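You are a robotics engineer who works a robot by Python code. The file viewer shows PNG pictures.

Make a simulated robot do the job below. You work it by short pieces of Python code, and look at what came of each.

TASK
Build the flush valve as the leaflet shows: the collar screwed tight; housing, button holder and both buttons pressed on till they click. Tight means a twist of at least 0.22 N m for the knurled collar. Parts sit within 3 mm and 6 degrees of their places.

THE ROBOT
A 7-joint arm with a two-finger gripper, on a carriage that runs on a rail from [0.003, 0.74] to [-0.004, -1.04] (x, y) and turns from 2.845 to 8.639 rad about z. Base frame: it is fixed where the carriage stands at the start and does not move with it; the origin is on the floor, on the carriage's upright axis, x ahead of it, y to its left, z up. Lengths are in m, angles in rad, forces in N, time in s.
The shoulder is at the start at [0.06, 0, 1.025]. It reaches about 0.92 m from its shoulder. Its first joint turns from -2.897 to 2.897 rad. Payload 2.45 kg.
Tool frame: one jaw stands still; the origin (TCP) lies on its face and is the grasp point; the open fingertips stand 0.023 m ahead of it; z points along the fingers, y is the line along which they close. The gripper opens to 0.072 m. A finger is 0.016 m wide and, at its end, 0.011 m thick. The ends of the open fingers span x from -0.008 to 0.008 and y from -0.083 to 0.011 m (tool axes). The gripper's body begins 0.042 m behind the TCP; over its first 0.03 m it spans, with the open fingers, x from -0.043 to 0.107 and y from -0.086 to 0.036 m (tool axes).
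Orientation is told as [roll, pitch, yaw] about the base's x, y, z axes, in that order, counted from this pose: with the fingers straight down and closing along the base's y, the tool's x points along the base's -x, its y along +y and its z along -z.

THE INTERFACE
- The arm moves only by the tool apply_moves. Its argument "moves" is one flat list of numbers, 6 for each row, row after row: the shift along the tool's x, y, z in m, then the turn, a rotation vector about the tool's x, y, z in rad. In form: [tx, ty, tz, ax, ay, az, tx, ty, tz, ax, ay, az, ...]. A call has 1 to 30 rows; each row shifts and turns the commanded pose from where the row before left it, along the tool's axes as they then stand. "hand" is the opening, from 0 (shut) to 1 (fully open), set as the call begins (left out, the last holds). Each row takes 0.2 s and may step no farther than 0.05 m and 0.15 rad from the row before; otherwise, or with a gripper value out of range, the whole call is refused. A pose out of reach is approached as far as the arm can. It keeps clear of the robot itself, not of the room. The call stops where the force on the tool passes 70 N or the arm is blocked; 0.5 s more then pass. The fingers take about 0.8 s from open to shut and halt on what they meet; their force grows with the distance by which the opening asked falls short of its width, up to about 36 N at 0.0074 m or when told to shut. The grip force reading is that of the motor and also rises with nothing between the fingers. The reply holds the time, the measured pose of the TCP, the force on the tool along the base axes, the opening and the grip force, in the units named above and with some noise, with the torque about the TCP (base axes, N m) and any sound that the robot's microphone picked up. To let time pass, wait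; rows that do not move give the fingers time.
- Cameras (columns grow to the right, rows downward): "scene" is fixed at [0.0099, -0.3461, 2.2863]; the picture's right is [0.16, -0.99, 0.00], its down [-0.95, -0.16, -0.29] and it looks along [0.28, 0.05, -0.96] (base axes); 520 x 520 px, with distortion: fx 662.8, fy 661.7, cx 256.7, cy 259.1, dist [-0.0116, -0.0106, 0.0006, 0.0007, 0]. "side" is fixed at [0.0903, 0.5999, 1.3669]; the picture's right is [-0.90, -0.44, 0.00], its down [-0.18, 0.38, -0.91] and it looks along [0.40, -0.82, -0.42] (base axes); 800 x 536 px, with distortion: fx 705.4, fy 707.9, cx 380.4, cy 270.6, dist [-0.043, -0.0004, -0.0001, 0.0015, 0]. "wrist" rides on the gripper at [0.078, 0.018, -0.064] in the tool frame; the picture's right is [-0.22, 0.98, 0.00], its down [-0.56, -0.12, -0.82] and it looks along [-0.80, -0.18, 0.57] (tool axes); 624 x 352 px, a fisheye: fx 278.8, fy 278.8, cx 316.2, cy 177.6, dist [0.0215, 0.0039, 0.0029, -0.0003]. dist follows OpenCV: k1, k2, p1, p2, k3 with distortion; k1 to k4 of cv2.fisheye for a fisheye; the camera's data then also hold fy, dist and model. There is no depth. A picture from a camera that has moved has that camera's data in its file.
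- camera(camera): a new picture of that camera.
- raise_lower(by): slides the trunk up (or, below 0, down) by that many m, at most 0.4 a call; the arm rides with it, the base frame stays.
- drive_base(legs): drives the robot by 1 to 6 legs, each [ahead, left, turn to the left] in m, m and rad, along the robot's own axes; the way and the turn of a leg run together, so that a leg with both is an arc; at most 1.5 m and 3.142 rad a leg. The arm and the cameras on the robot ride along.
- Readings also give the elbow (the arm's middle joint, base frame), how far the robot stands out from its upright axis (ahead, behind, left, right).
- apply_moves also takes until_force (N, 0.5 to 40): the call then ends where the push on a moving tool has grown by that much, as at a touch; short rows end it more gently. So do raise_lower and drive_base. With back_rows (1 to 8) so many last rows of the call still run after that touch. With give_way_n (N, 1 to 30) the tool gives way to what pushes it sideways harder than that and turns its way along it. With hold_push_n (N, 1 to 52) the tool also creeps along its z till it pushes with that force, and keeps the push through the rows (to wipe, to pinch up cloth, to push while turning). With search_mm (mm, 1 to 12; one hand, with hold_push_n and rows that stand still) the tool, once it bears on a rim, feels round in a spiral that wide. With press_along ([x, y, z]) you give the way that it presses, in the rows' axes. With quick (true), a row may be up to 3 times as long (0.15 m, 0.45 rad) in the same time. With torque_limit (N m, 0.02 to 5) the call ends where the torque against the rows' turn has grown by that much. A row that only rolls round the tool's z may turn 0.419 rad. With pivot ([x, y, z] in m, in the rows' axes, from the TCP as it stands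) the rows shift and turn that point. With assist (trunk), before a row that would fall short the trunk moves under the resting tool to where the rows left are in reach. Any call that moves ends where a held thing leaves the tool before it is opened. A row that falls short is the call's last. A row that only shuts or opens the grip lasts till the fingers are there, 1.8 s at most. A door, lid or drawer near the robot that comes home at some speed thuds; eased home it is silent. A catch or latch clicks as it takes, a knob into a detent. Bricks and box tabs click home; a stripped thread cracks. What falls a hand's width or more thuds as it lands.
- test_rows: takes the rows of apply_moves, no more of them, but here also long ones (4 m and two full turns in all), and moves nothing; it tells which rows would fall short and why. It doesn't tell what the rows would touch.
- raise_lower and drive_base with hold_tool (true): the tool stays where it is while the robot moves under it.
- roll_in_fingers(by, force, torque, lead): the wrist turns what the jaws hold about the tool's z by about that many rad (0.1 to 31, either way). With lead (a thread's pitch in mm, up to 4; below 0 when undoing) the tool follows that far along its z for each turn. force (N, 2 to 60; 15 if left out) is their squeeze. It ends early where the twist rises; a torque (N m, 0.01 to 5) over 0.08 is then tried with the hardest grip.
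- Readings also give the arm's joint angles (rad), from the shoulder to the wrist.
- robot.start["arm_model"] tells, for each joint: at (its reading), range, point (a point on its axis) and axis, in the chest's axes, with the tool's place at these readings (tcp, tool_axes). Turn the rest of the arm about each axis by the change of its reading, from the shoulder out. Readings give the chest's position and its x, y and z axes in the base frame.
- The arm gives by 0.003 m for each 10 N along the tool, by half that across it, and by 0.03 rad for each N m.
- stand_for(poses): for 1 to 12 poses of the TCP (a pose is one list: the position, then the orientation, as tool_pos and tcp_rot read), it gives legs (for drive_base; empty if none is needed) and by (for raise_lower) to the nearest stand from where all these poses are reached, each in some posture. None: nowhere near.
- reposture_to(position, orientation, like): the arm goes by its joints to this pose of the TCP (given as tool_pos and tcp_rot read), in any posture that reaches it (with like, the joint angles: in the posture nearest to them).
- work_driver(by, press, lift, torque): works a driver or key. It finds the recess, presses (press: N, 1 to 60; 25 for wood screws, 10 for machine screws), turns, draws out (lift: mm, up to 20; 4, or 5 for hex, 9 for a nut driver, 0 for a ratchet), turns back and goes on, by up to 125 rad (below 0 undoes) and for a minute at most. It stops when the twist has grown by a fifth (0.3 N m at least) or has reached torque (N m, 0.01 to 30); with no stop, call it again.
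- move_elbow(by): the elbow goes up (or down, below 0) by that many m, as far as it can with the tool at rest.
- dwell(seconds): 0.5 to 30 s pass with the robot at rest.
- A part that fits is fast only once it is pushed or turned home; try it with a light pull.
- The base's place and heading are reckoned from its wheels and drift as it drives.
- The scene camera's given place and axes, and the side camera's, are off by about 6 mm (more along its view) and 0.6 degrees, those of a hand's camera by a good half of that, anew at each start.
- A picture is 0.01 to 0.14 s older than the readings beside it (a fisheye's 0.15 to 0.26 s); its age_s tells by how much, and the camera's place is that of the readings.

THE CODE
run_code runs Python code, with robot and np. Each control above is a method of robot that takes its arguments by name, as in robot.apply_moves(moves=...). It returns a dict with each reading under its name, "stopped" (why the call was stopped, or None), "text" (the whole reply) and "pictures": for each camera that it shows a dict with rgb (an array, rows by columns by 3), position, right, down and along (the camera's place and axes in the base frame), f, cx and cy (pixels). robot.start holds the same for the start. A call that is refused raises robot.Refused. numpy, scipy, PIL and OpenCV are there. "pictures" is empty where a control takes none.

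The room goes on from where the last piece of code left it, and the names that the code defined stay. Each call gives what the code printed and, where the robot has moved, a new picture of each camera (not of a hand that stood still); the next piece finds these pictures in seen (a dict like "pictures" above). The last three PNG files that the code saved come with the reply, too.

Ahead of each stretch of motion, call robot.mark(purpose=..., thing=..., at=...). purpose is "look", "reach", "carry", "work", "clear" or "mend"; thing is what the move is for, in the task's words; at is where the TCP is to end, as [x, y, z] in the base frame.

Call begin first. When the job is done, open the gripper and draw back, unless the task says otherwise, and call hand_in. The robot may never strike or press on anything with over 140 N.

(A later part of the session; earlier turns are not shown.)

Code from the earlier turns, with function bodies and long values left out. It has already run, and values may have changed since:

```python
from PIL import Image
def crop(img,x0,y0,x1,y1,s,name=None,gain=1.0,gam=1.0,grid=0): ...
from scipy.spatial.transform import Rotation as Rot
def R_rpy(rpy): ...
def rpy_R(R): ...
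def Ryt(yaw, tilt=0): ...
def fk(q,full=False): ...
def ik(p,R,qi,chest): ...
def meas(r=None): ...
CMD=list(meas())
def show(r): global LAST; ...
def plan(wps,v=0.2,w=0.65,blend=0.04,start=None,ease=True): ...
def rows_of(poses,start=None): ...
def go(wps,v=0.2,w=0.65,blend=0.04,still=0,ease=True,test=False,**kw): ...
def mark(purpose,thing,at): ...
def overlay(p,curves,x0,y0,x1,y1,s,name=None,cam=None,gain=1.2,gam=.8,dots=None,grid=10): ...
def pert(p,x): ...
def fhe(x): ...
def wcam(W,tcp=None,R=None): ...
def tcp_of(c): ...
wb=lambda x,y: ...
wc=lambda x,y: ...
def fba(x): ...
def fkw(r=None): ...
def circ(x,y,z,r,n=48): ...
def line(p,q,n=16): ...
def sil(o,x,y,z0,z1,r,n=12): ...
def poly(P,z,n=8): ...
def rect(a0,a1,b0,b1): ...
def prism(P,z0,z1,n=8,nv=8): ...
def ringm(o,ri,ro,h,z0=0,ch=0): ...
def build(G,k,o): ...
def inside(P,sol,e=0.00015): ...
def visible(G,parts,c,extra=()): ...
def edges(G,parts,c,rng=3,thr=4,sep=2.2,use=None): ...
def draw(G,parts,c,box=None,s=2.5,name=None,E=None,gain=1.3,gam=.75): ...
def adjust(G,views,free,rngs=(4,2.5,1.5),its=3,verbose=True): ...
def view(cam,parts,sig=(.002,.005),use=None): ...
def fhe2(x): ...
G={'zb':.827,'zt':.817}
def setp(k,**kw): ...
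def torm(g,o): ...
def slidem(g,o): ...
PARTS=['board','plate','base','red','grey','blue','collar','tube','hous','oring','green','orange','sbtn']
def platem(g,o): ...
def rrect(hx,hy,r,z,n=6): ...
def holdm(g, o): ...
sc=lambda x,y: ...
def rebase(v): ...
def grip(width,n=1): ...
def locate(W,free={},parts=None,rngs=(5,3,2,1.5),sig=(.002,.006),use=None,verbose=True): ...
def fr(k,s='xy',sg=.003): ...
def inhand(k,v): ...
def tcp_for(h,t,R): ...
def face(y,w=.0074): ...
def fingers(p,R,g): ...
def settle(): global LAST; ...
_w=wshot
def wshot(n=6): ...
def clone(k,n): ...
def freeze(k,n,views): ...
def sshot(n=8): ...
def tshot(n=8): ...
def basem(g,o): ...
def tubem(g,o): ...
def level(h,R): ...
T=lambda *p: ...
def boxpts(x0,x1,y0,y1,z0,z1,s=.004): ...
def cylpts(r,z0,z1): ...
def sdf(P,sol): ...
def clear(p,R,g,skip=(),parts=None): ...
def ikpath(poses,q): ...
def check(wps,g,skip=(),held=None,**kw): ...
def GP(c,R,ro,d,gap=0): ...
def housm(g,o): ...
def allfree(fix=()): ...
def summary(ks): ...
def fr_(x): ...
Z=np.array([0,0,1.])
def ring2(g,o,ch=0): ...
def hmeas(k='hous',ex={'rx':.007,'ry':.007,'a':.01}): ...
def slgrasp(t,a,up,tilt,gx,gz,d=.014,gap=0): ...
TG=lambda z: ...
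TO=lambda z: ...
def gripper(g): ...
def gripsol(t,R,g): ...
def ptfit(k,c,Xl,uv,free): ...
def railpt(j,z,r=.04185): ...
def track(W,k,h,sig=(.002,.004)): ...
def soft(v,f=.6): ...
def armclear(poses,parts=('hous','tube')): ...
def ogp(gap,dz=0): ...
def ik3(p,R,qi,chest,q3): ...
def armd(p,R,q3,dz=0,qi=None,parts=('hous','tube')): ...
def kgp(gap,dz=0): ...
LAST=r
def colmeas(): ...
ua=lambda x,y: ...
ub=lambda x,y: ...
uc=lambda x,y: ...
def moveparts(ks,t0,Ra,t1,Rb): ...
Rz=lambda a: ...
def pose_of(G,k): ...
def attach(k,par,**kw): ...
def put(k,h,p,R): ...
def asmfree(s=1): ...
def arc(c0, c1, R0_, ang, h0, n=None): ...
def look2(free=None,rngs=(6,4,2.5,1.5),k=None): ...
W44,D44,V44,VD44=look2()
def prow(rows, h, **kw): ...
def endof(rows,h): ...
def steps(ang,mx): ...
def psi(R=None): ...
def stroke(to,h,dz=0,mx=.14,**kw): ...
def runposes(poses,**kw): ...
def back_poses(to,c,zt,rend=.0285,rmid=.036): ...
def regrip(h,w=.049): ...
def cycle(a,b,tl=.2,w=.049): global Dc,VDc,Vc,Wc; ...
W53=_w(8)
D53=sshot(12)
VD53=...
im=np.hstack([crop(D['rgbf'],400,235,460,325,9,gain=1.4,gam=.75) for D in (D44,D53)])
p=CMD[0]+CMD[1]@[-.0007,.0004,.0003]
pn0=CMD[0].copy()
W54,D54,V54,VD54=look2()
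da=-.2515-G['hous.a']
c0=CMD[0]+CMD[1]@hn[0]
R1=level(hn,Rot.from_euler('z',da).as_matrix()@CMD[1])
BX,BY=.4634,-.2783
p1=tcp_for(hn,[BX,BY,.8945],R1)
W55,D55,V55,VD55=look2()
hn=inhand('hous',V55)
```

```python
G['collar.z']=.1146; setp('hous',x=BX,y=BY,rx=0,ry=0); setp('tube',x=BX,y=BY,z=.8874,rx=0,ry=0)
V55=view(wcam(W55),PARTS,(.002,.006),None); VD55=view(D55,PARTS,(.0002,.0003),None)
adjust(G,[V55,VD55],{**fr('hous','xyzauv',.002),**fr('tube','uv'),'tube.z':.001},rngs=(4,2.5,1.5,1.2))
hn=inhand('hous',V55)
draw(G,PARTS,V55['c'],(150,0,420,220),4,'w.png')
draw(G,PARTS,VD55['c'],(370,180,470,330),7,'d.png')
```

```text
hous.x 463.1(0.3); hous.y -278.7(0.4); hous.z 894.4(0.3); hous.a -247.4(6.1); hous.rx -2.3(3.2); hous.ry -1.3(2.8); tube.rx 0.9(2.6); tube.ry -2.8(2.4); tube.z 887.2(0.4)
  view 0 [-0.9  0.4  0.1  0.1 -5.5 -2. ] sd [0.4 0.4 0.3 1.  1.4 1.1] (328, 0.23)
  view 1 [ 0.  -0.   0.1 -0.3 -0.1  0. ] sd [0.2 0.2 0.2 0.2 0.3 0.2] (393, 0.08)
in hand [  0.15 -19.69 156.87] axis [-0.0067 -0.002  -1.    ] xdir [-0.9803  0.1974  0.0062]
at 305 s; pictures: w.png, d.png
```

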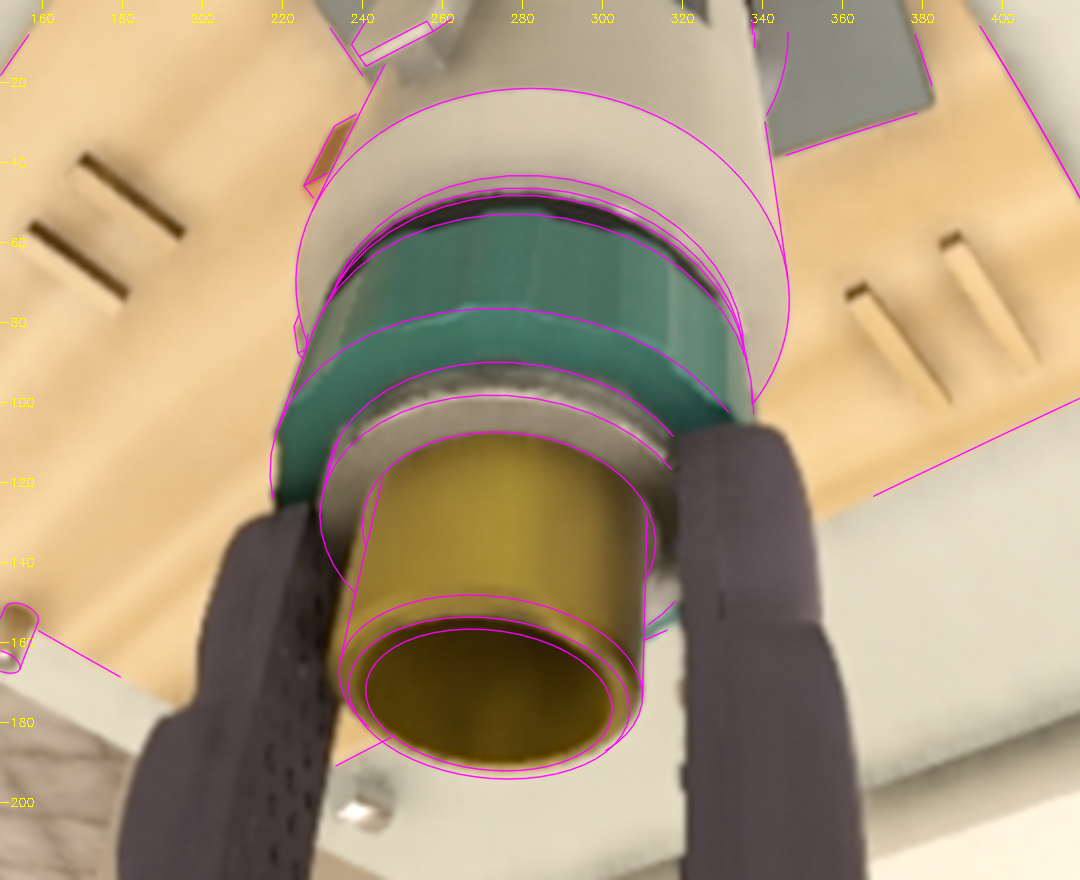

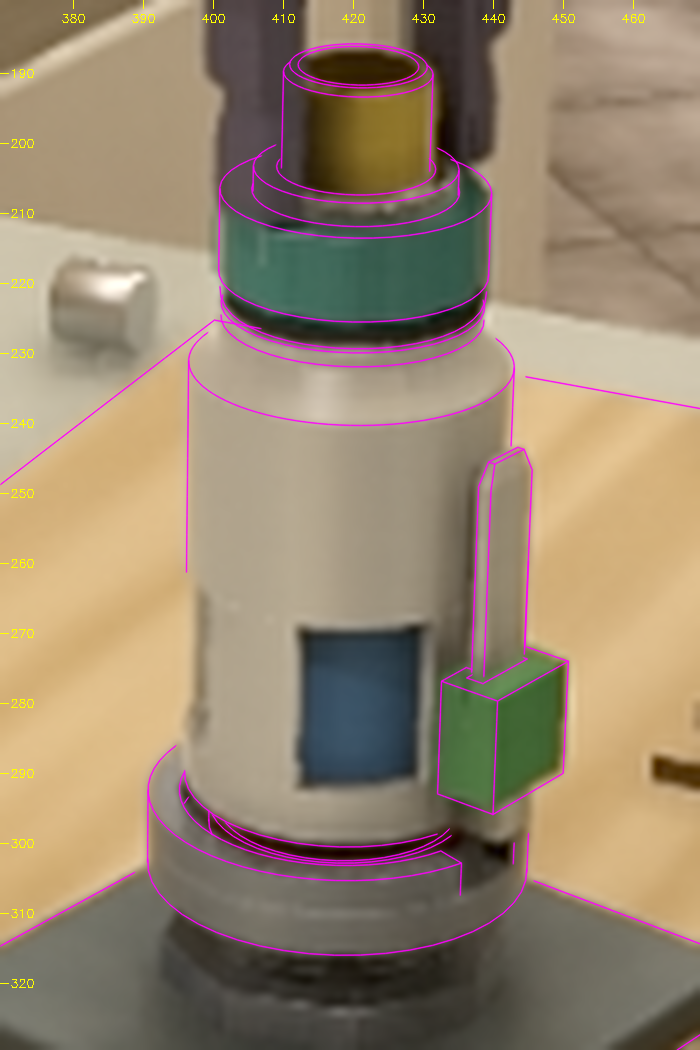

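```python
p=CMD[0]+[.0003,.0002,-.0145]
mark('mend','housing',p+Z*.003)
r=go([(p,None)],v=.007,blend=.0005,until_force=5)
```

```text
STOPPED stopped in row 13: the force on the tool changed by as much as was asked; the commanded pose now lies on the row's line, as far along as the tool got
tool_pos: [0.4717, -0.2593, 1.0379] | tcp_rot: [-0.004, 0.004, -0.446] | wrist_force: [0.5, -2.3, -3.0] | moment: [0.08, -0.05, 0.01] | finger_gap: 0.04 | grasp_force: 27.7 | joint angles: [-0.862, 0.391, -0.799, 1.993, 0.065, 1.059, 0.033] | joints allow a turn about the tool's z of: [4.887, -3.491] | chest position: [-0.0015, -0.354, 1.0291] | heard: snap | stopped in row 13: the force on the tool changed by as much as was asked; the commanded pose now lies on the row's line, as far along as the tool got
   meas-cmd mm [0. 0. 0.] deg [ 0.15  0.32 -0.21]
at 308 s; pictures: scene, wrist, side
```

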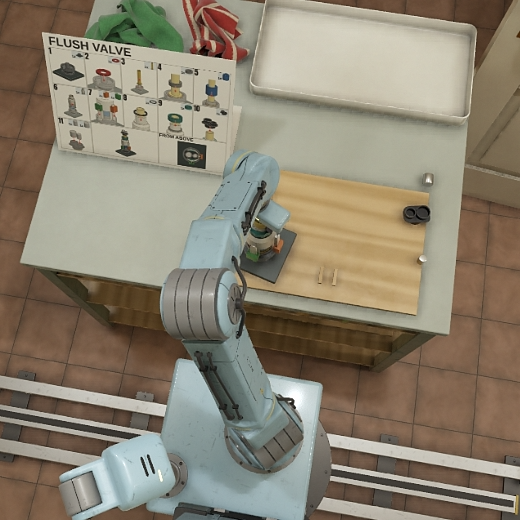

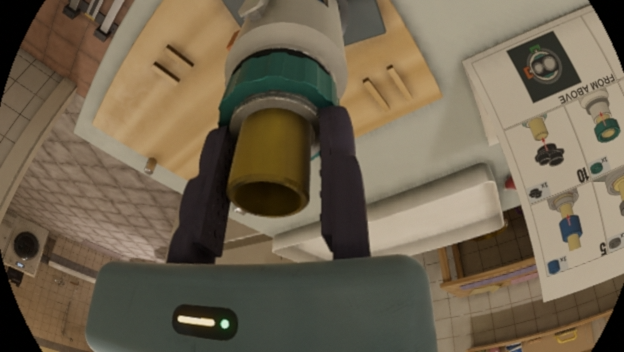

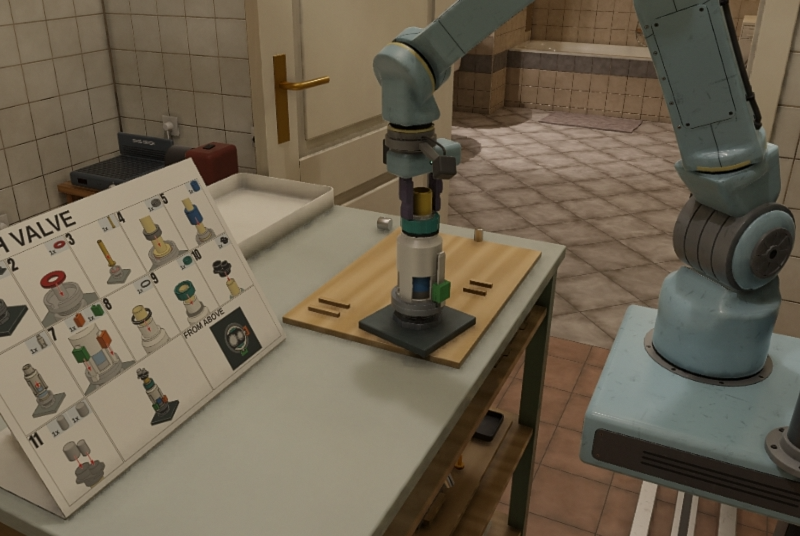

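```python
mark('clear','housing',CMD[0])
runposes([(CMD[0]+CMD[1]@[0,.0004,0],CMD[1])]*2,hand=1.0)
cxy=np.array([BX,BY])
pa=np.r_[cxy,CMD[0][2]+.002]+CMD[1]@[0,.034,0]
P=plan([(CMD[0]+CMD[1]@[0,.002,-.0015],None),(pa,None)],v=.04,blend=.001,ease=False)
sv=list(CMD); CMD[:]=P[-1]; P2=back_poses(100,cxy+[-.0003,.0003],.8826+.1146+.027,rend=.0295)[1:]; CMD[:]=sv
P+=P2; print(len(P)); print([clear(p,R,.072)[0][0] for p,R in P])
mark('reach','collar',P[-1][0])
runposes(P)
setp('hous',x=BX,y=BY,z=.8826,rx=0,ry=0)
FR={**fr('base','xya',.002),**fr('hous','xyzauv',.002),**fr('tube','uv'),'tube.z':.001}
W56,D56,V56,VD56=look2(FR,rngs=(4,2.5,1.5,1.2)); h=inhand('collar',V56)
draw(G,PARTS,V56['c'],(100,0,470,300),3,'w.png')
```

```text
tool_pos: [0.4719, -0.2604, 1.0391] | tcp_rot: [-0.003, 0.003, -0.439] | wrist_force: [-0.4, 1.9, 1.2] | moment: [0.04, -0.01, -0.03] | finger_gap: 0.072 | grasp_force: 0.0 | joint angles: [-0.86, 0.389, -0.798, 1.991, 0.065, 1.061, 0.026] | joints allow a turn about the tool's z of: [4.887, -3.491] | chest position: [-0.0016, -0.3538, 1.0292]
   meas-cmd mm [ 0.  -1.5  1.2] deg [0.18 0.25 0.19]
18
[0.0, 6.7, 7.9, 7.9, 8.0, 8.0, 8.0, 8.1, 8.1, 8.2, 8.3, 8.3, 8.4, 8.4, 8.3, 6.3, 3.6, 1.6]
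tool_pos: [0.433, -0.2844, 1.0288] | tcp_rot: [0.005, -0.002, 1.752] | wrist_force: [-0.1, 0.0, -0.3] | moment: [0.01, -0.02, 0.03] | finger_gap: 0.072 | grasp_force: 0.0 | joint angles: [-0.471, 0.241, -0.328, 2.143, -0.127, 0.906, -1.927] | joints allow a turn about the tool's z of: [6.283, -1.222] | chest position: [-0.0016, -0.354, 1.0296]
   meas-cmd mm [-1.  -1.3  4.6] deg [0.06 0.3  0.38]
base.x 463.3(0.2); base.y -278.6(0.4); base.a -251.8(5.5); hous.x 463.5(0.2); hous.y -276.2(0.4); hous.z 882.9(0.3); hous.a -238.7(5.9); hous.rx 8.1(3.7); hous.ry -0.8(1.9); tube.rx 5.5(4.1); tube.ry -6.7(2.1); tube.z 887.2(0.3)
  view 0 [ 0.9  1.8 -1.2 -0.5  2.3  0.7] sd [0.5 0.8 0.5 3.2 1.3 2.4] (367, 0.25)
  view 1 [ 0.  -0.1  0.1 -0.2 -0.1 -0. ] sd [0.2 0.2 0.2 0.2 0.3 0.2] (408, 0.16)
vis-cmd [-0.4  0.3  3.3] [0.05 0.38 0.36]
in hand [ -0.14 -30.53  29.85] axis [ 0.0059  0.0086 -0.9999] xdir [ 0.4074 -0.9132 -0.0054]
at 313 s; pictures: scene, wrist, side, w.png
```

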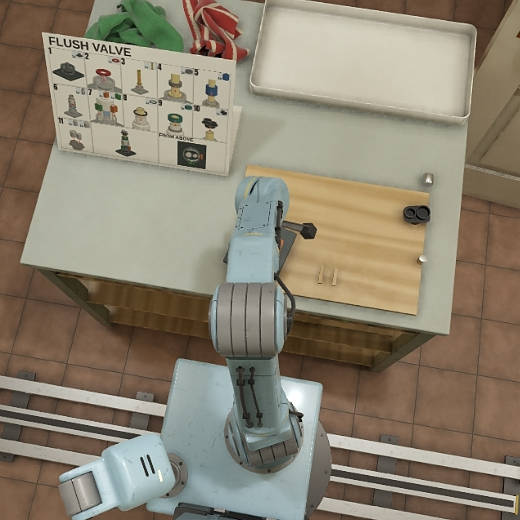

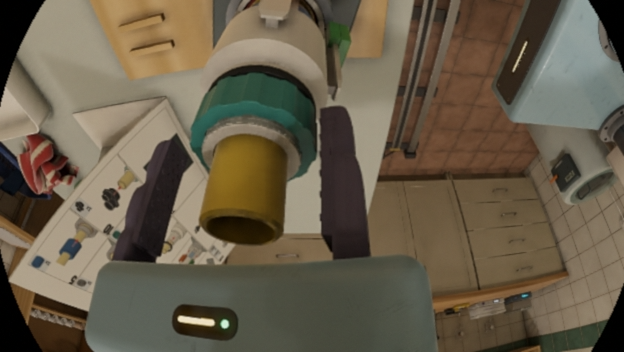

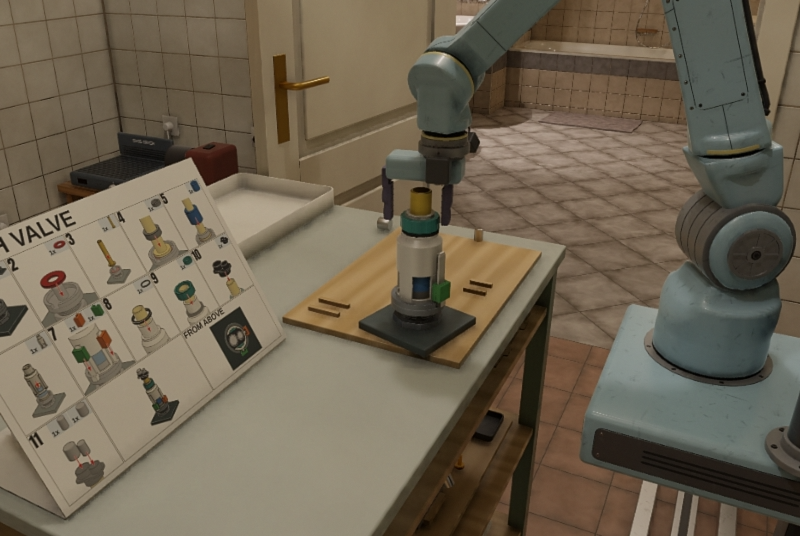

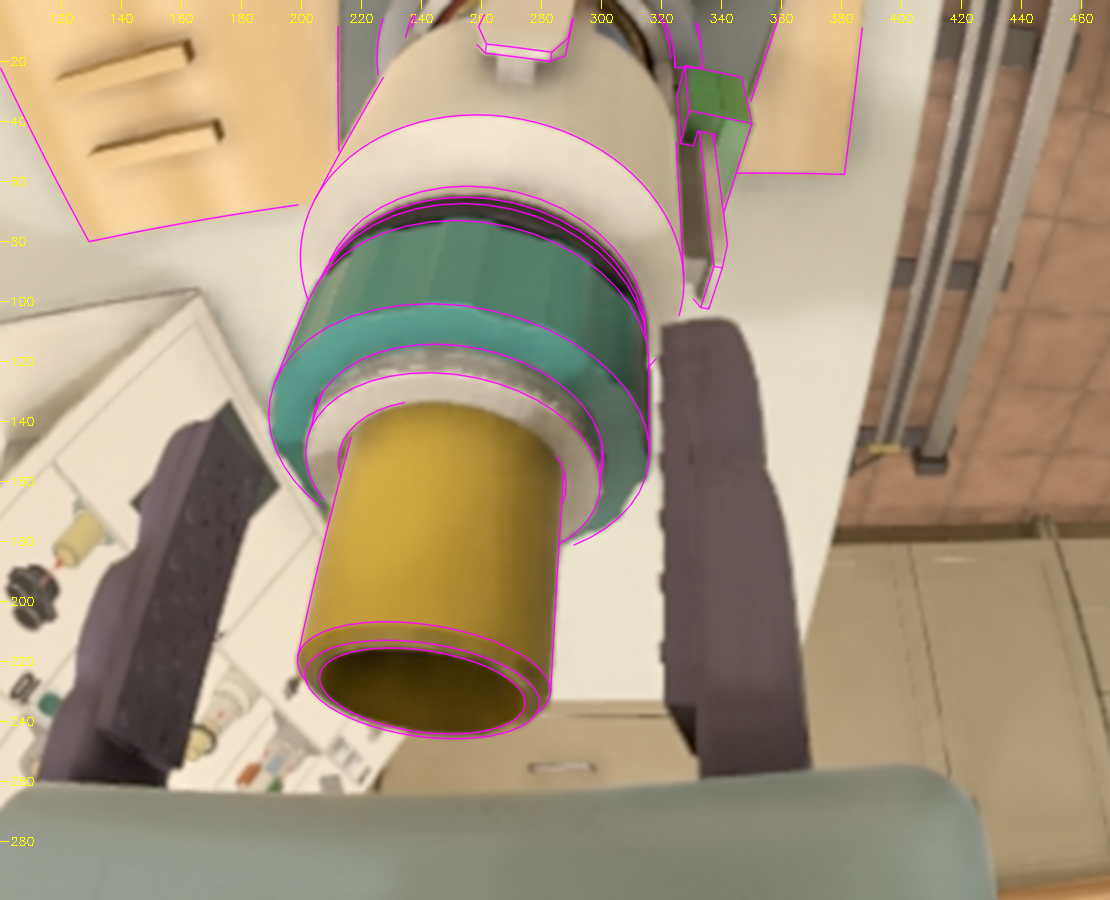

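```python
p=CMD[0]+CMD[1]@[-.0001,-.0032,.003]
mark('reach','collar',p)
go([(p,None)],v=.008,blend=.0005,still=2,hand=.0615/.072)
W57,D57,V57,VD57=look2(FR,rngs=(4,2.5,1.5,1.2)); h=inhand('collar',V57); print(LAST['mean force'])
draw(G,PARTS,V57['c'],(100,0,470,300),3,'w.png')
```

```text
tool_pos: [0.4378, -0.284, 1.0238] | tcp_rot: [0.004, -0.002, 1.751] | wrist_force: [-0.3, -0.7, -0.1] | mean force: [-0.96, -0.46, 0.95] | moment: [-0.02, 0.01, 0.02] | finger_gap: 0.0606 | grasp_force: 0.1 | joint angles: [-0.468, 0.255, -0.325, 2.136, -0.119, 0.899, -1.927] | joints allow a turn about the tool's z of: [6.283, -1.222] | chest position: [-0.0017, -0.354, 1.0296] | heard: pop
   meas-cmd mm [ 0.6 -1.5  2.6] deg [0.07 0.25 0.33]
base.x 463.2(0.2); base.y -278.5(0.3); base.a -253.8(5.4); hous.x 464.3(0.3); hous.y -277.2(0.5); hous.z 883.4(0.3); hous.a -246.7(7.1); hous.rx -4.3(4.5); hous.ry -10.5(2.4); tube.rx -6.7(4.2); tube.ry -2.6(2.1); tube.z 886.4(0.4)
  view 0 [-0.3  0.9  0.2  5.   2.7  0.8] sd [0.5 0.8 0.5 3.3 1.3 2.6] (271, 0.32)
  view 1 [-0.  -0.   0.1 -0.2 -0.  -0. ] sd [0.2 0.2 0.2 0.2 0.3 0.2] (409, 0.13)
vis-cmd [ 0.1 -0.3  3.1] [0.36 0.4  0.37]
in hand [ -1.12 -26.57  26.15] axis [-0.0135  0.0153 -0.9998] xdir [ 0.4147 -0.9098 -0.0196]
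[-0.31, 0.0, 0.14]
at 316 s; pictures: scene, wrist, side, w.png
```

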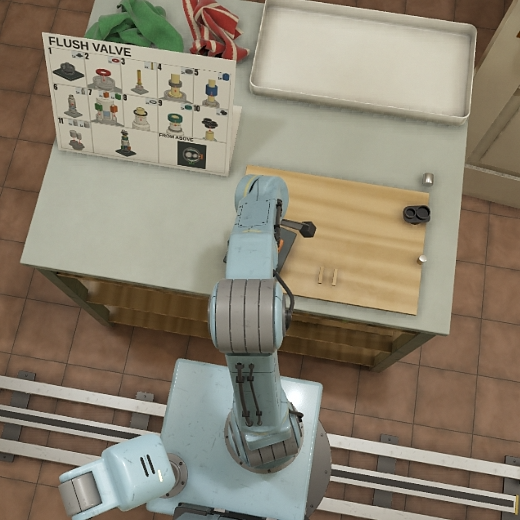

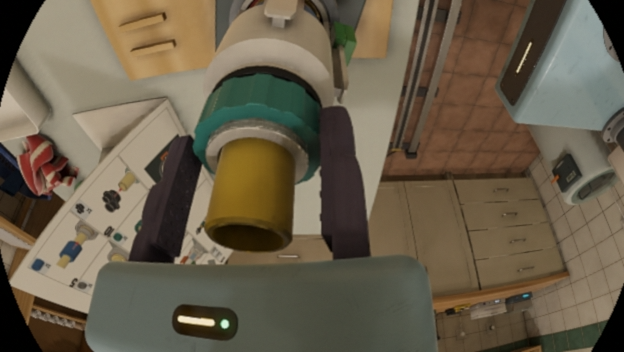

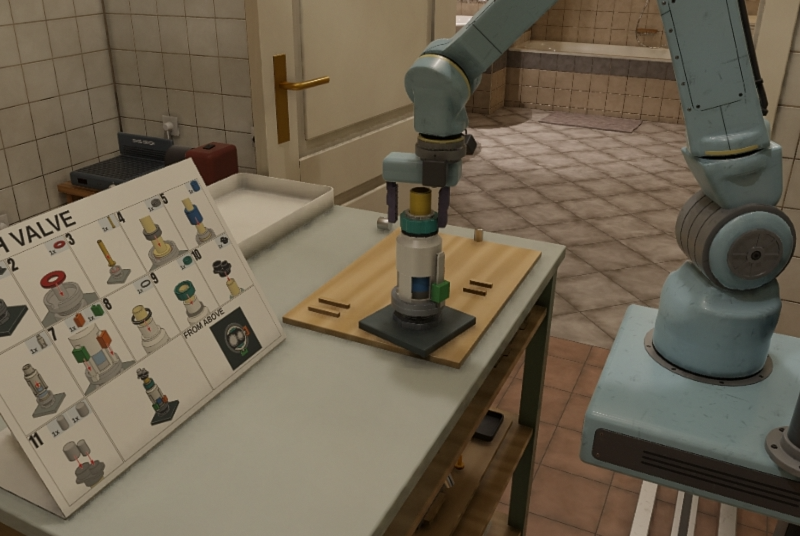

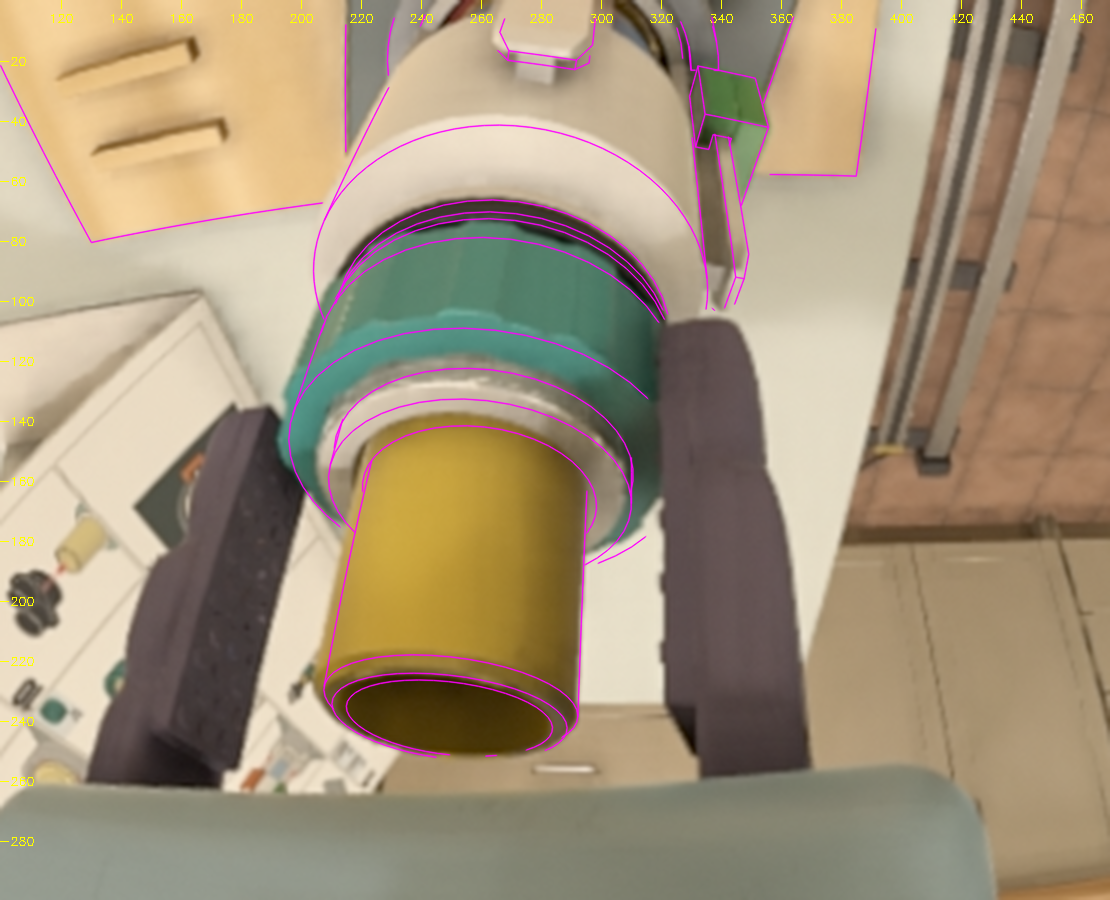

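```python
def refit(W,D,free=None,starts=((0,0),),rngs=(6,4,2.5,1.5,1.2)):
    best=None; G0=dict(G)
    for rx,ry in starts:
        G.update(G0); setp('hous',x=G['base.x'],y=G['base.y'],rx=rx,ry=ry); setp('tube',rx=rx,ry=ry)
        V=view(wcam(W),PARTS,(.002,.006),None); VDn=view(D,PARTS,(.0002,.0003),None)
        adjust(G,[V,VDn],free or FR,rngs=rngs)
    return V,VDn
setp('hous',z=.883); setp('tube',z=.8873)
V57,VD57=refit(W57,D57,starts=((.008,.01),))
h=inhand('collar',V57)
draw(G,PARTS,V57['c'],(100,0,470,300),3,'w.png')
```

```text
base.x 463.4(0.2); base.y -278.5(0.4); base.a -251.8(5.5); hous.x 464.0(0.2); hous.y -276.6(0.4); hous.z 882.6(0.3); hous.a -245.6(5.8); hous.rx 8.7(3.8); hous.ry 1.4(2.1); tube.rx 7.0(4.1); tube.ry -2.1(2.1); tube.z 887.0(0.3)
  view 0 [-0.   2.1  0.   1.5  2.7  1. ] sd [0.5 0.8 0.5 3.3 1.3 2.6] (377, 0.26)
  view 1 [ 0.  -0.   0.1 -0.2 -0.1  0. ] sd [0.2 0.2 0.2 0.2 0.3 0.2] (403, 0.16)
in hand [  0.71 -27.08  26.52] axis [ 0.0048  0.0065 -1.    ] xdir [ 0.414  -0.9103 -0.004 ]
at 316 s; pictures: w.png
```

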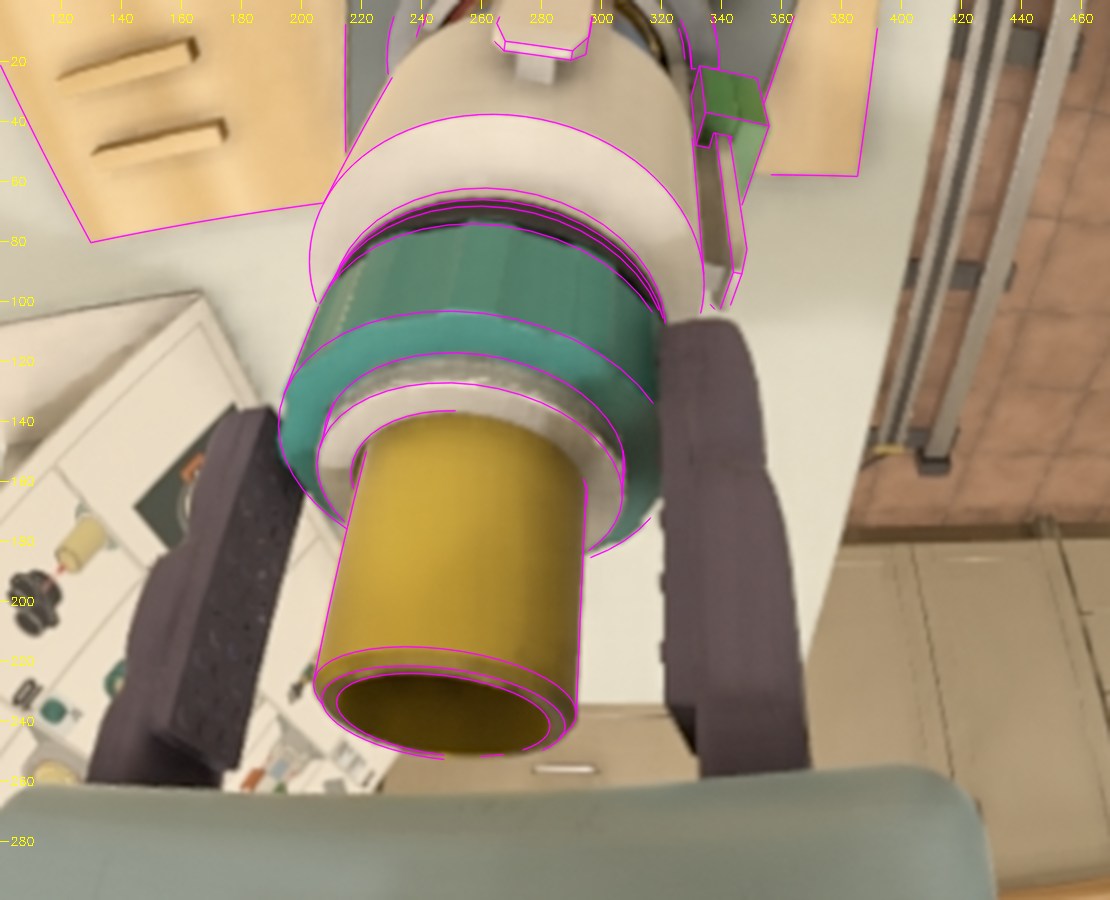

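```python
def twist(r=None):
    r=r or LAST; p,R=meas(r); F=np.array(r['wrist_force']); M=np.array(r['moment']); d=R@[0,-.0268,0]
    return (M-np.cross(d,F))[2]
mark('work','collar',CMD[0])
runposes([(CMD[0]+CMD[1]@[.0003,.0003,0],CMD[1])]*2,hand=.052/.072)
hc=np.array([.0003,-.0268,.017])
r=stroke(-10,hc,dz=.001,mx=.07,torque_limit=.11)
print('psi',psi(),'twist',twist())
```

```text
tool_pos: [0.4383, -0.2842, 1.0232] | tcp_rot: [0.003, -0.002, 1.751] | wrist_force: [-1.0, -0.1, 0.2] | moment: [-0.07, -0.02, 0.01] | finger_gap: 0.054 | grasp_force: 10.4 | joint angles: [-0.466, 0.255, -0.325, 2.136, -0.119, 0.897, -1.929] | joints allow a turn about the tool's z of: [6.283, -1.222] | chest position: [-0.0016, -0.354, 1.0296]
   meas-cmd mm [ 1.4 -1.4  2. ] deg [0.08 0.19 0.33]
tool_pos: [0.4669, -0.2532, 1.023] | tcp_rot: [0.002, 0.001, -0.168] | wrist_force: [0.1, -0.4, -0.2] | moment: [-0.09, 0.0, 0.02] | finger_gap: 0.054 | grasp_force: 9.7 | joint angles: [-0.82, 0.394, -0.724, 2.025, 0.086, 0.99, -0.202] | joints allow a turn about the tool's z of: [5.061, -3.84] | chest position: [-0.0015, -0.354, 1.0289]
   meas-cmd mm [-1.4 -1.1  3.7] deg [0.12 0.04 0.37]
psi -9.99999999999998 twist 0.015565219686866156
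at 325 s; pictures: scene, wrist, side
```

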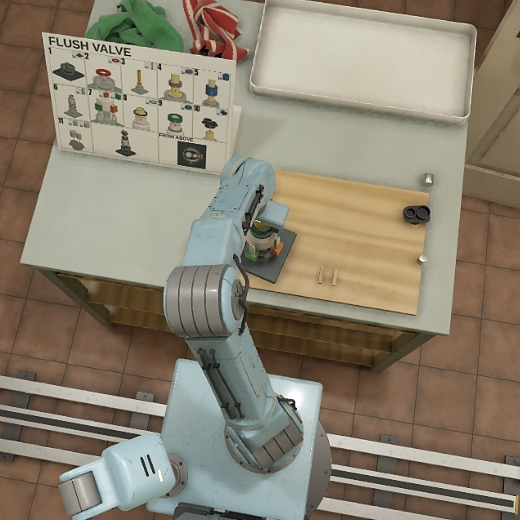

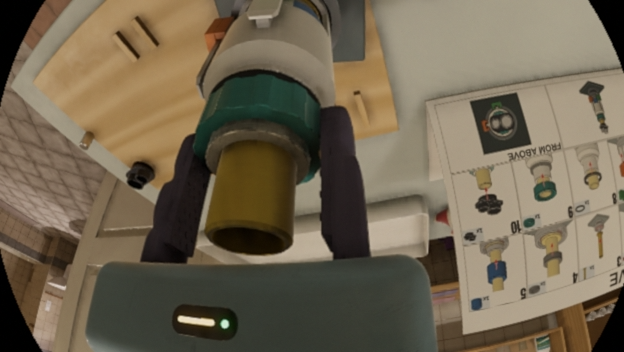

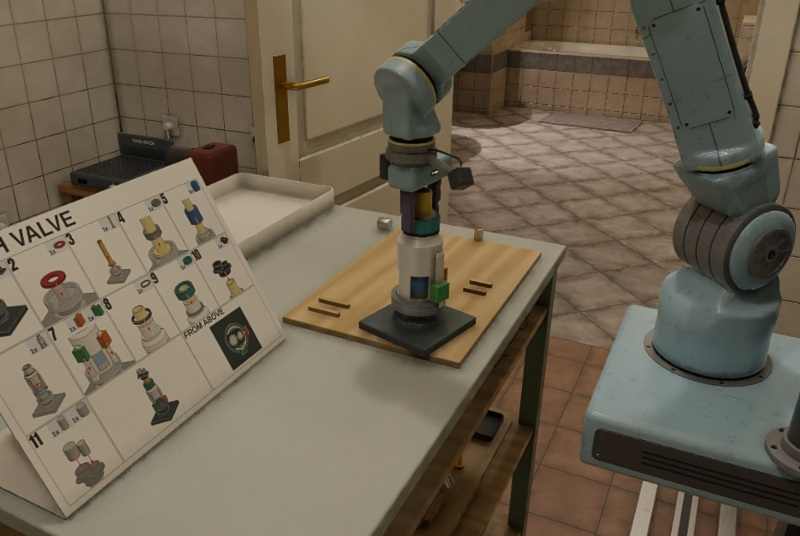

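```python
r=stroke(-115,hc,dz=.0007,mx=.07,torque_limit=.11)
print('psi',psi(),'twist',twist())
G['collar.z']=.1146-.003*(100-psi())/360; setp('hous',a=-.33,x=BX,y=BY,rx=0,ry=0)
W58,D58,V58,VD58=look2({**FR,'collar.z':.0005}); h=inhand('collar',V58); print(twist())
draw(G,PARTS,V58['c'],(100,0,470,300),3,'w.png')
crop(D58['rgbf'],370,180,470,330,7,'d.png',gain=1.4,gam=.75)
```

```text
STOPPED
tool_pos: [0.487, -0.2724, 1.0231] | tcp_rot: [-0.001, 0.005, -1.281] | wrist_force: [0.6, 1.1, 0.3] | moment: [0.01, -0.04, -0.01] | finger_gap: 0.0533 | grasp_force: 9.5 | joint angles: [-0.962, 0.557, -1.052, 1.97, 0.291, 1.131, 0.581] | joints allow a turn about the tool's z of: [4.014, -4.887] | chest position: [-0.0016, -0.354, 1.0293] | stopped in row 19: the torque grew by the amount asked; the commanded pose is now the measured one
   meas-cmd mm [0. 0. 0.] deg [0. 0. 0.]
psi -73.39589355625844 twist 0.013655641434472543
base.x 463.3(0.2); base.y -279.0(0.4); base.a -253.9(5.0); hous.x 463.1(0.2); hous.y -280.9(0.5); hous.z 882.5(0.3); hous.a -320.8(6.3); hous.rx -6.4(2.9); hous.ry -3.6(1.8); tube.rx -0.3(3.3); tube.ry -1.6(2.0); tube.z 886.5(0.3); collar.z 112.7(0.1)
  view 0 [ 0.7 -0.9 -1.4 -0.1 -5.6  2.7] sd [0.4 0.6 0.3 1.1 1.2 1.2] (420, 0.24)
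  view 1 [-0.  -0.   0.1 -0.3  0.  -0. ] sd [0.2 0.2 0.2 0.2 0.3 0.2] (429, 0.12)
vis-cmd [ 1.3 -0.9 -1.4] [-0.09 -0.23  0.04]
in hand [  0.7  -26.56  26.39] axis [ 0.0095  0.0008 -1.    ] xdir [-0.5739  0.8189 -0.0048]
0.006373346857236756
at 329 s; pictures: scene, wrist, side, w.png, d.png
```

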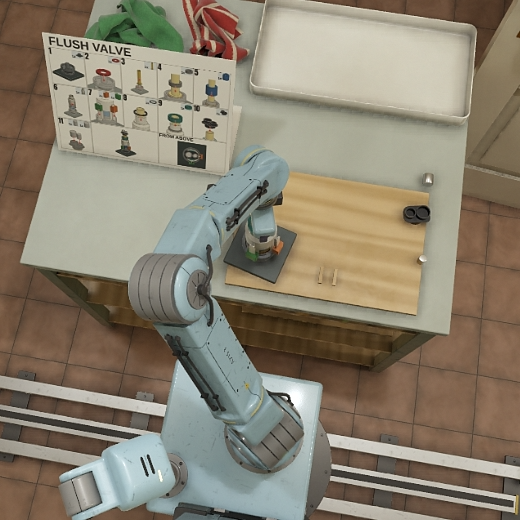

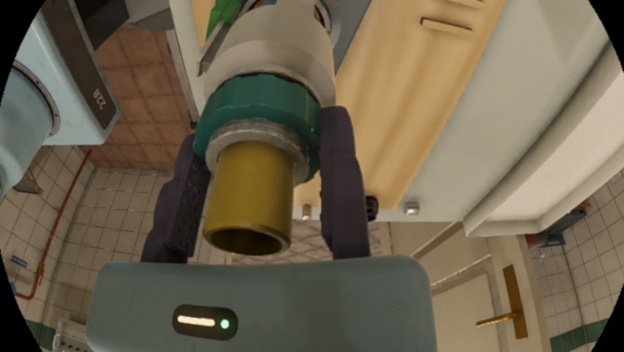

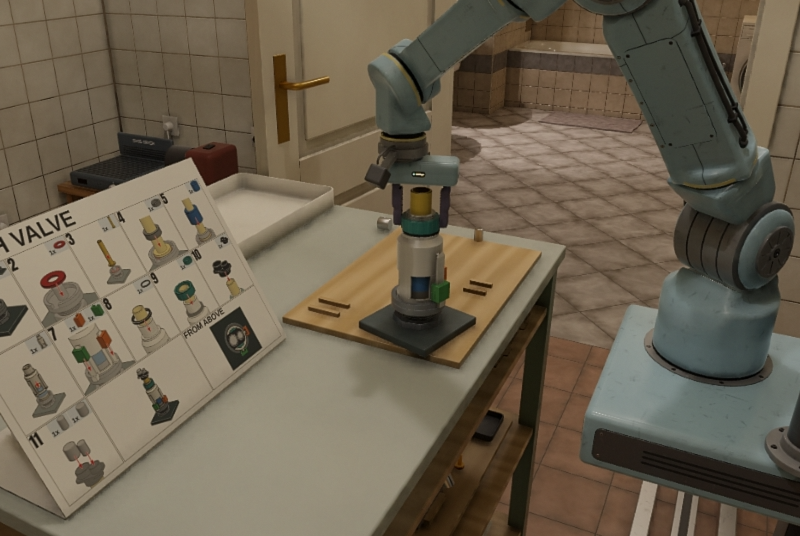

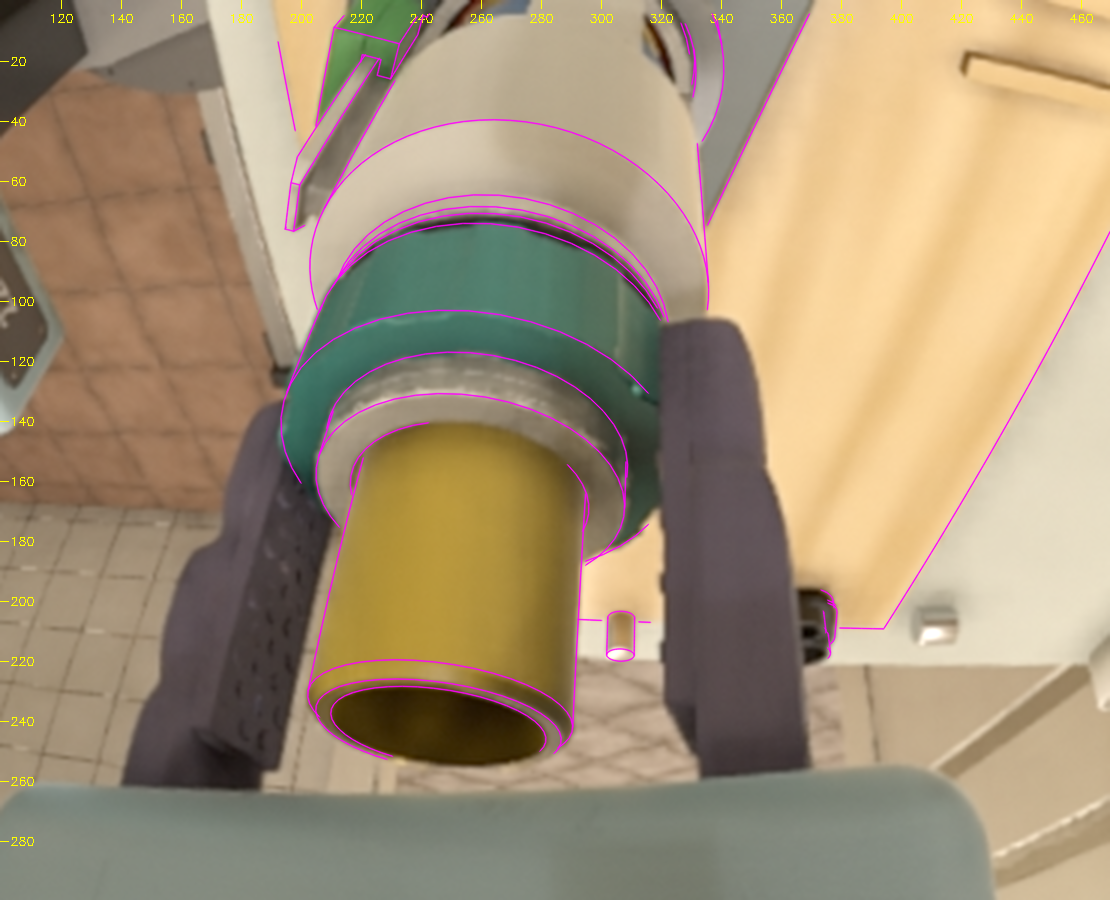

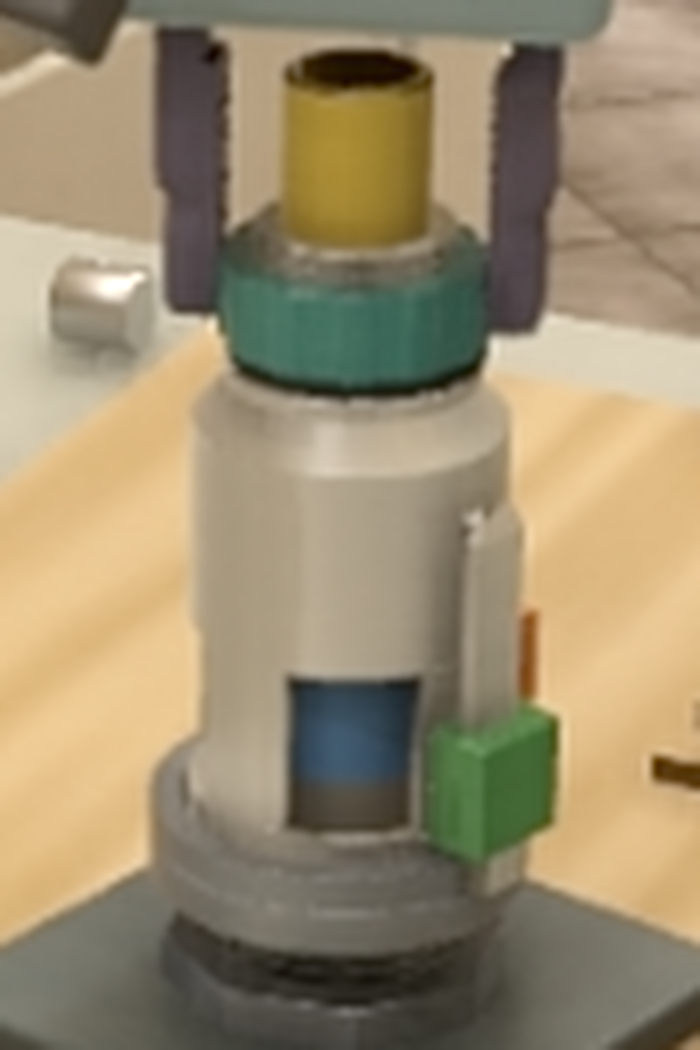

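```python
r=stroke(psi()-9,hc,dz=.001,mx=.022,torque_limit=.30,hand=.048/.072)
print('psi',psi(),'twist',twist())
```

```text
STOPPED
tool_pos: [0.487, -0.2723, 1.0231] | tcp_rot: [0.001, 0.004, -1.296] | wrist_force: [-0.1, -1.3, 0.6] | moment: [-0.03, 0.0, 0.02] | finger_gap: 0.0533 | grasp_force: 22.1 | joint angles: [-0.963, 0.56, -1.054, 1.97, 0.293, 1.133, 0.593] | joints allow a turn about the tool's z of: [4.014, -4.887] | chest position: [-0.0016, -0.3541, 1.0292] | stopped in row 4: the torque grew by the amount asked; the commanded pose is now the measured one
   meas-cmd mm [0. 0. 0.] deg [0. 0. 0.]
psi -74.25533024895469 twist -0.012805631368577642
at 330 s; pictures: scene, wrist, side
```

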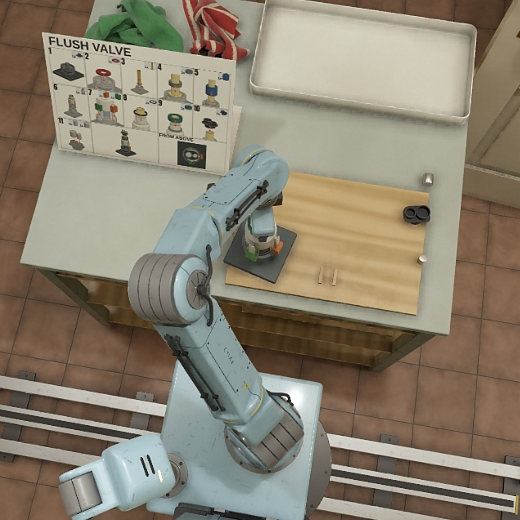

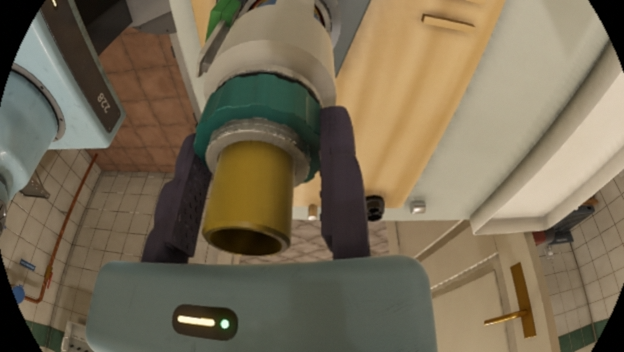

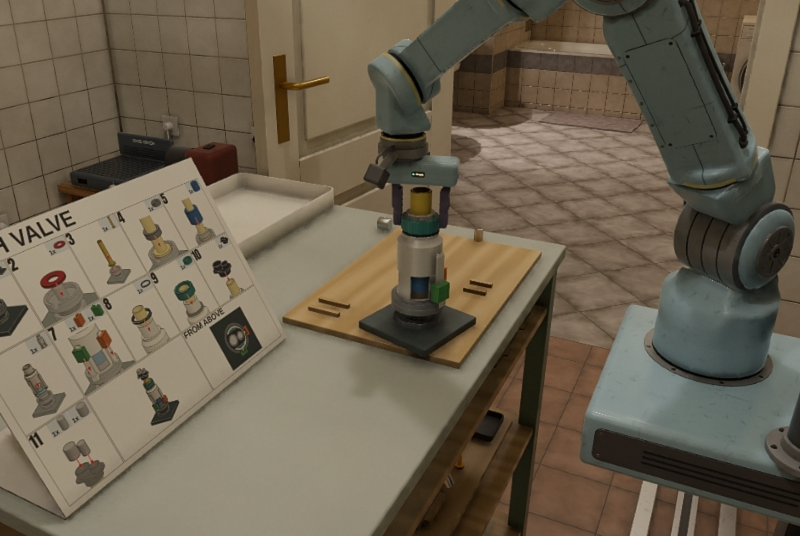

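```python
mark('work','collar',CMD[0])
r=prow([[0,0,.0005,0,0,.009],[0,0,0,0,0,.009],[0]*6,[0]*6],hc)
print('twist',twist())
```

```text
tool_pos: [0.4892, -0.2736, 1.0215] | tcp_rot: [-0.003, 0.007, -1.313] | wrist_force: [-1.5, -0.1, 2.6] | mean force: [-0.69, -0.52, 2.89] | moment: [0.03, 0.05, 0.08] | finger_gap: 0.0533 | grasp_force: 22.1 | joint angles: [-0.962, 0.562, -1.058, 1.969, 0.295, 1.138, 0.602] | joints allow a turn about the tool's z of: [4.014, -4.887] | chest position: [-0.0017, -0.3541, 1.0293]
   meas-cmd mm [ 2.1 -0.8 -1.1] deg [0.11 0.26 0.06]
twist 0.08765836198735344
at 331 s; pictures: scene, wrist, side
```

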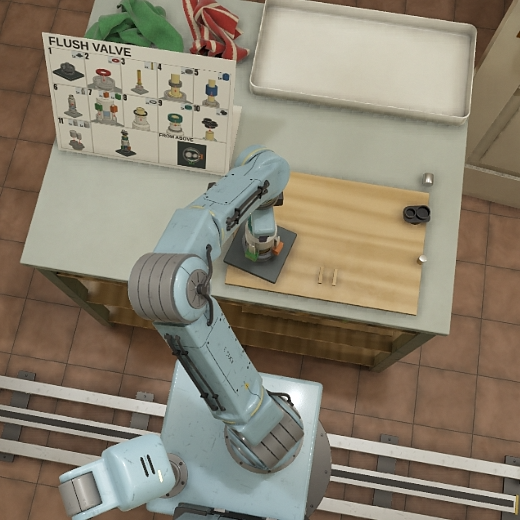

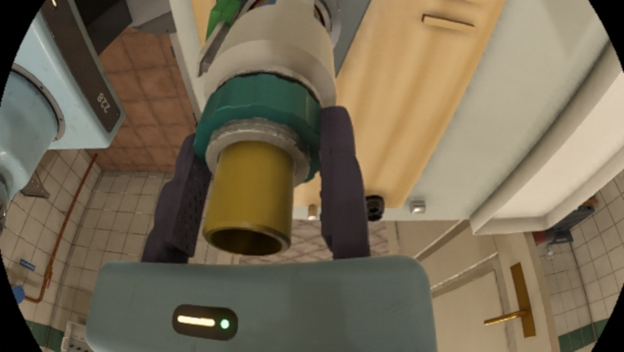

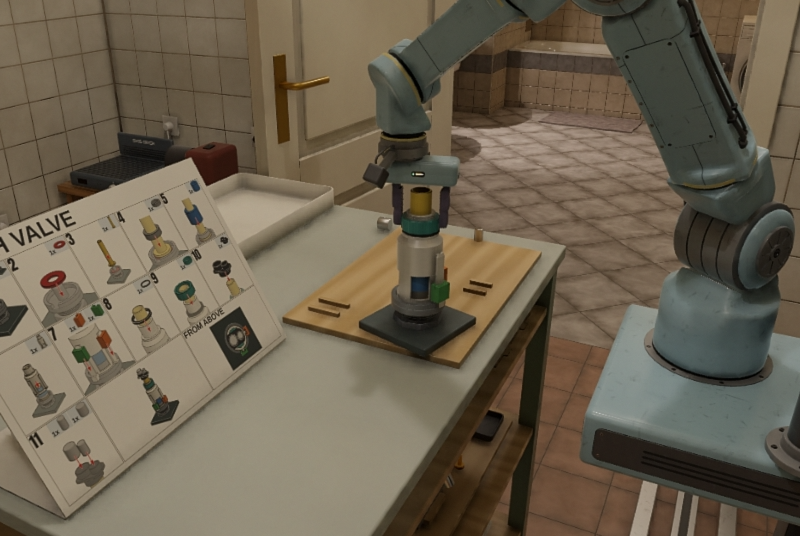

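```python
for i in range(5):
    st=.016 if twist()<.17 else .009
    r=prow([[0,0,0,0,0,st],[0]*6],hc); print('twist',twist())
    if twist()>.28 or 'heard' in r['text'] or r['stopped']: break
```

```text
tool_pos: [0.4891, -0.2739, 1.0215] | tcp_rot: [-0.003, 0.003, -1.326] | wrist_force: [-0.4, -1.7, -0.1] | moment: [-0.05, -0.05, 0.13] | finger_gap: 0.0533 | grasp_force: 21.8 | joint angles: [-0.965, 0.564, -1.063, 1.97, 0.295, 1.138, 0.613] | joints allow a turn about the tool's z of: [4.014, -4.887] | chest position: [-0.0016, -0.3541, 1.0292]
   meas-cmd mm [ 1.9 -0.7 -1.1] deg [-0.11  0.2   0.23]
twist 0.08839675939418001
tool_pos: [0.4892, -0.2747, 1.023] | tcp_rot: [-0.004, 0.006, -1.336] | wrist_force: [0.0, -1.0, 2.9] | moment: [-0.05, 0.03, 0.33] | finger_gap: 0.0533 | grasp_force: 21.2 | joint angles: [-0.963, 0.565, -1.065, 1.969, 0.297, 1.141, 0.618] | joints allow a turn about the tool's z of: [4.014, -4.887] | chest position: [-0.0017, -0.3541, 1.0293]
   meas-cmd mm [ 1.9 -1.1  0.4] deg [0.05 0.29 0.57]
twist 0.30393570338584375
at 332 s; pictures: scene, wrist, side
```

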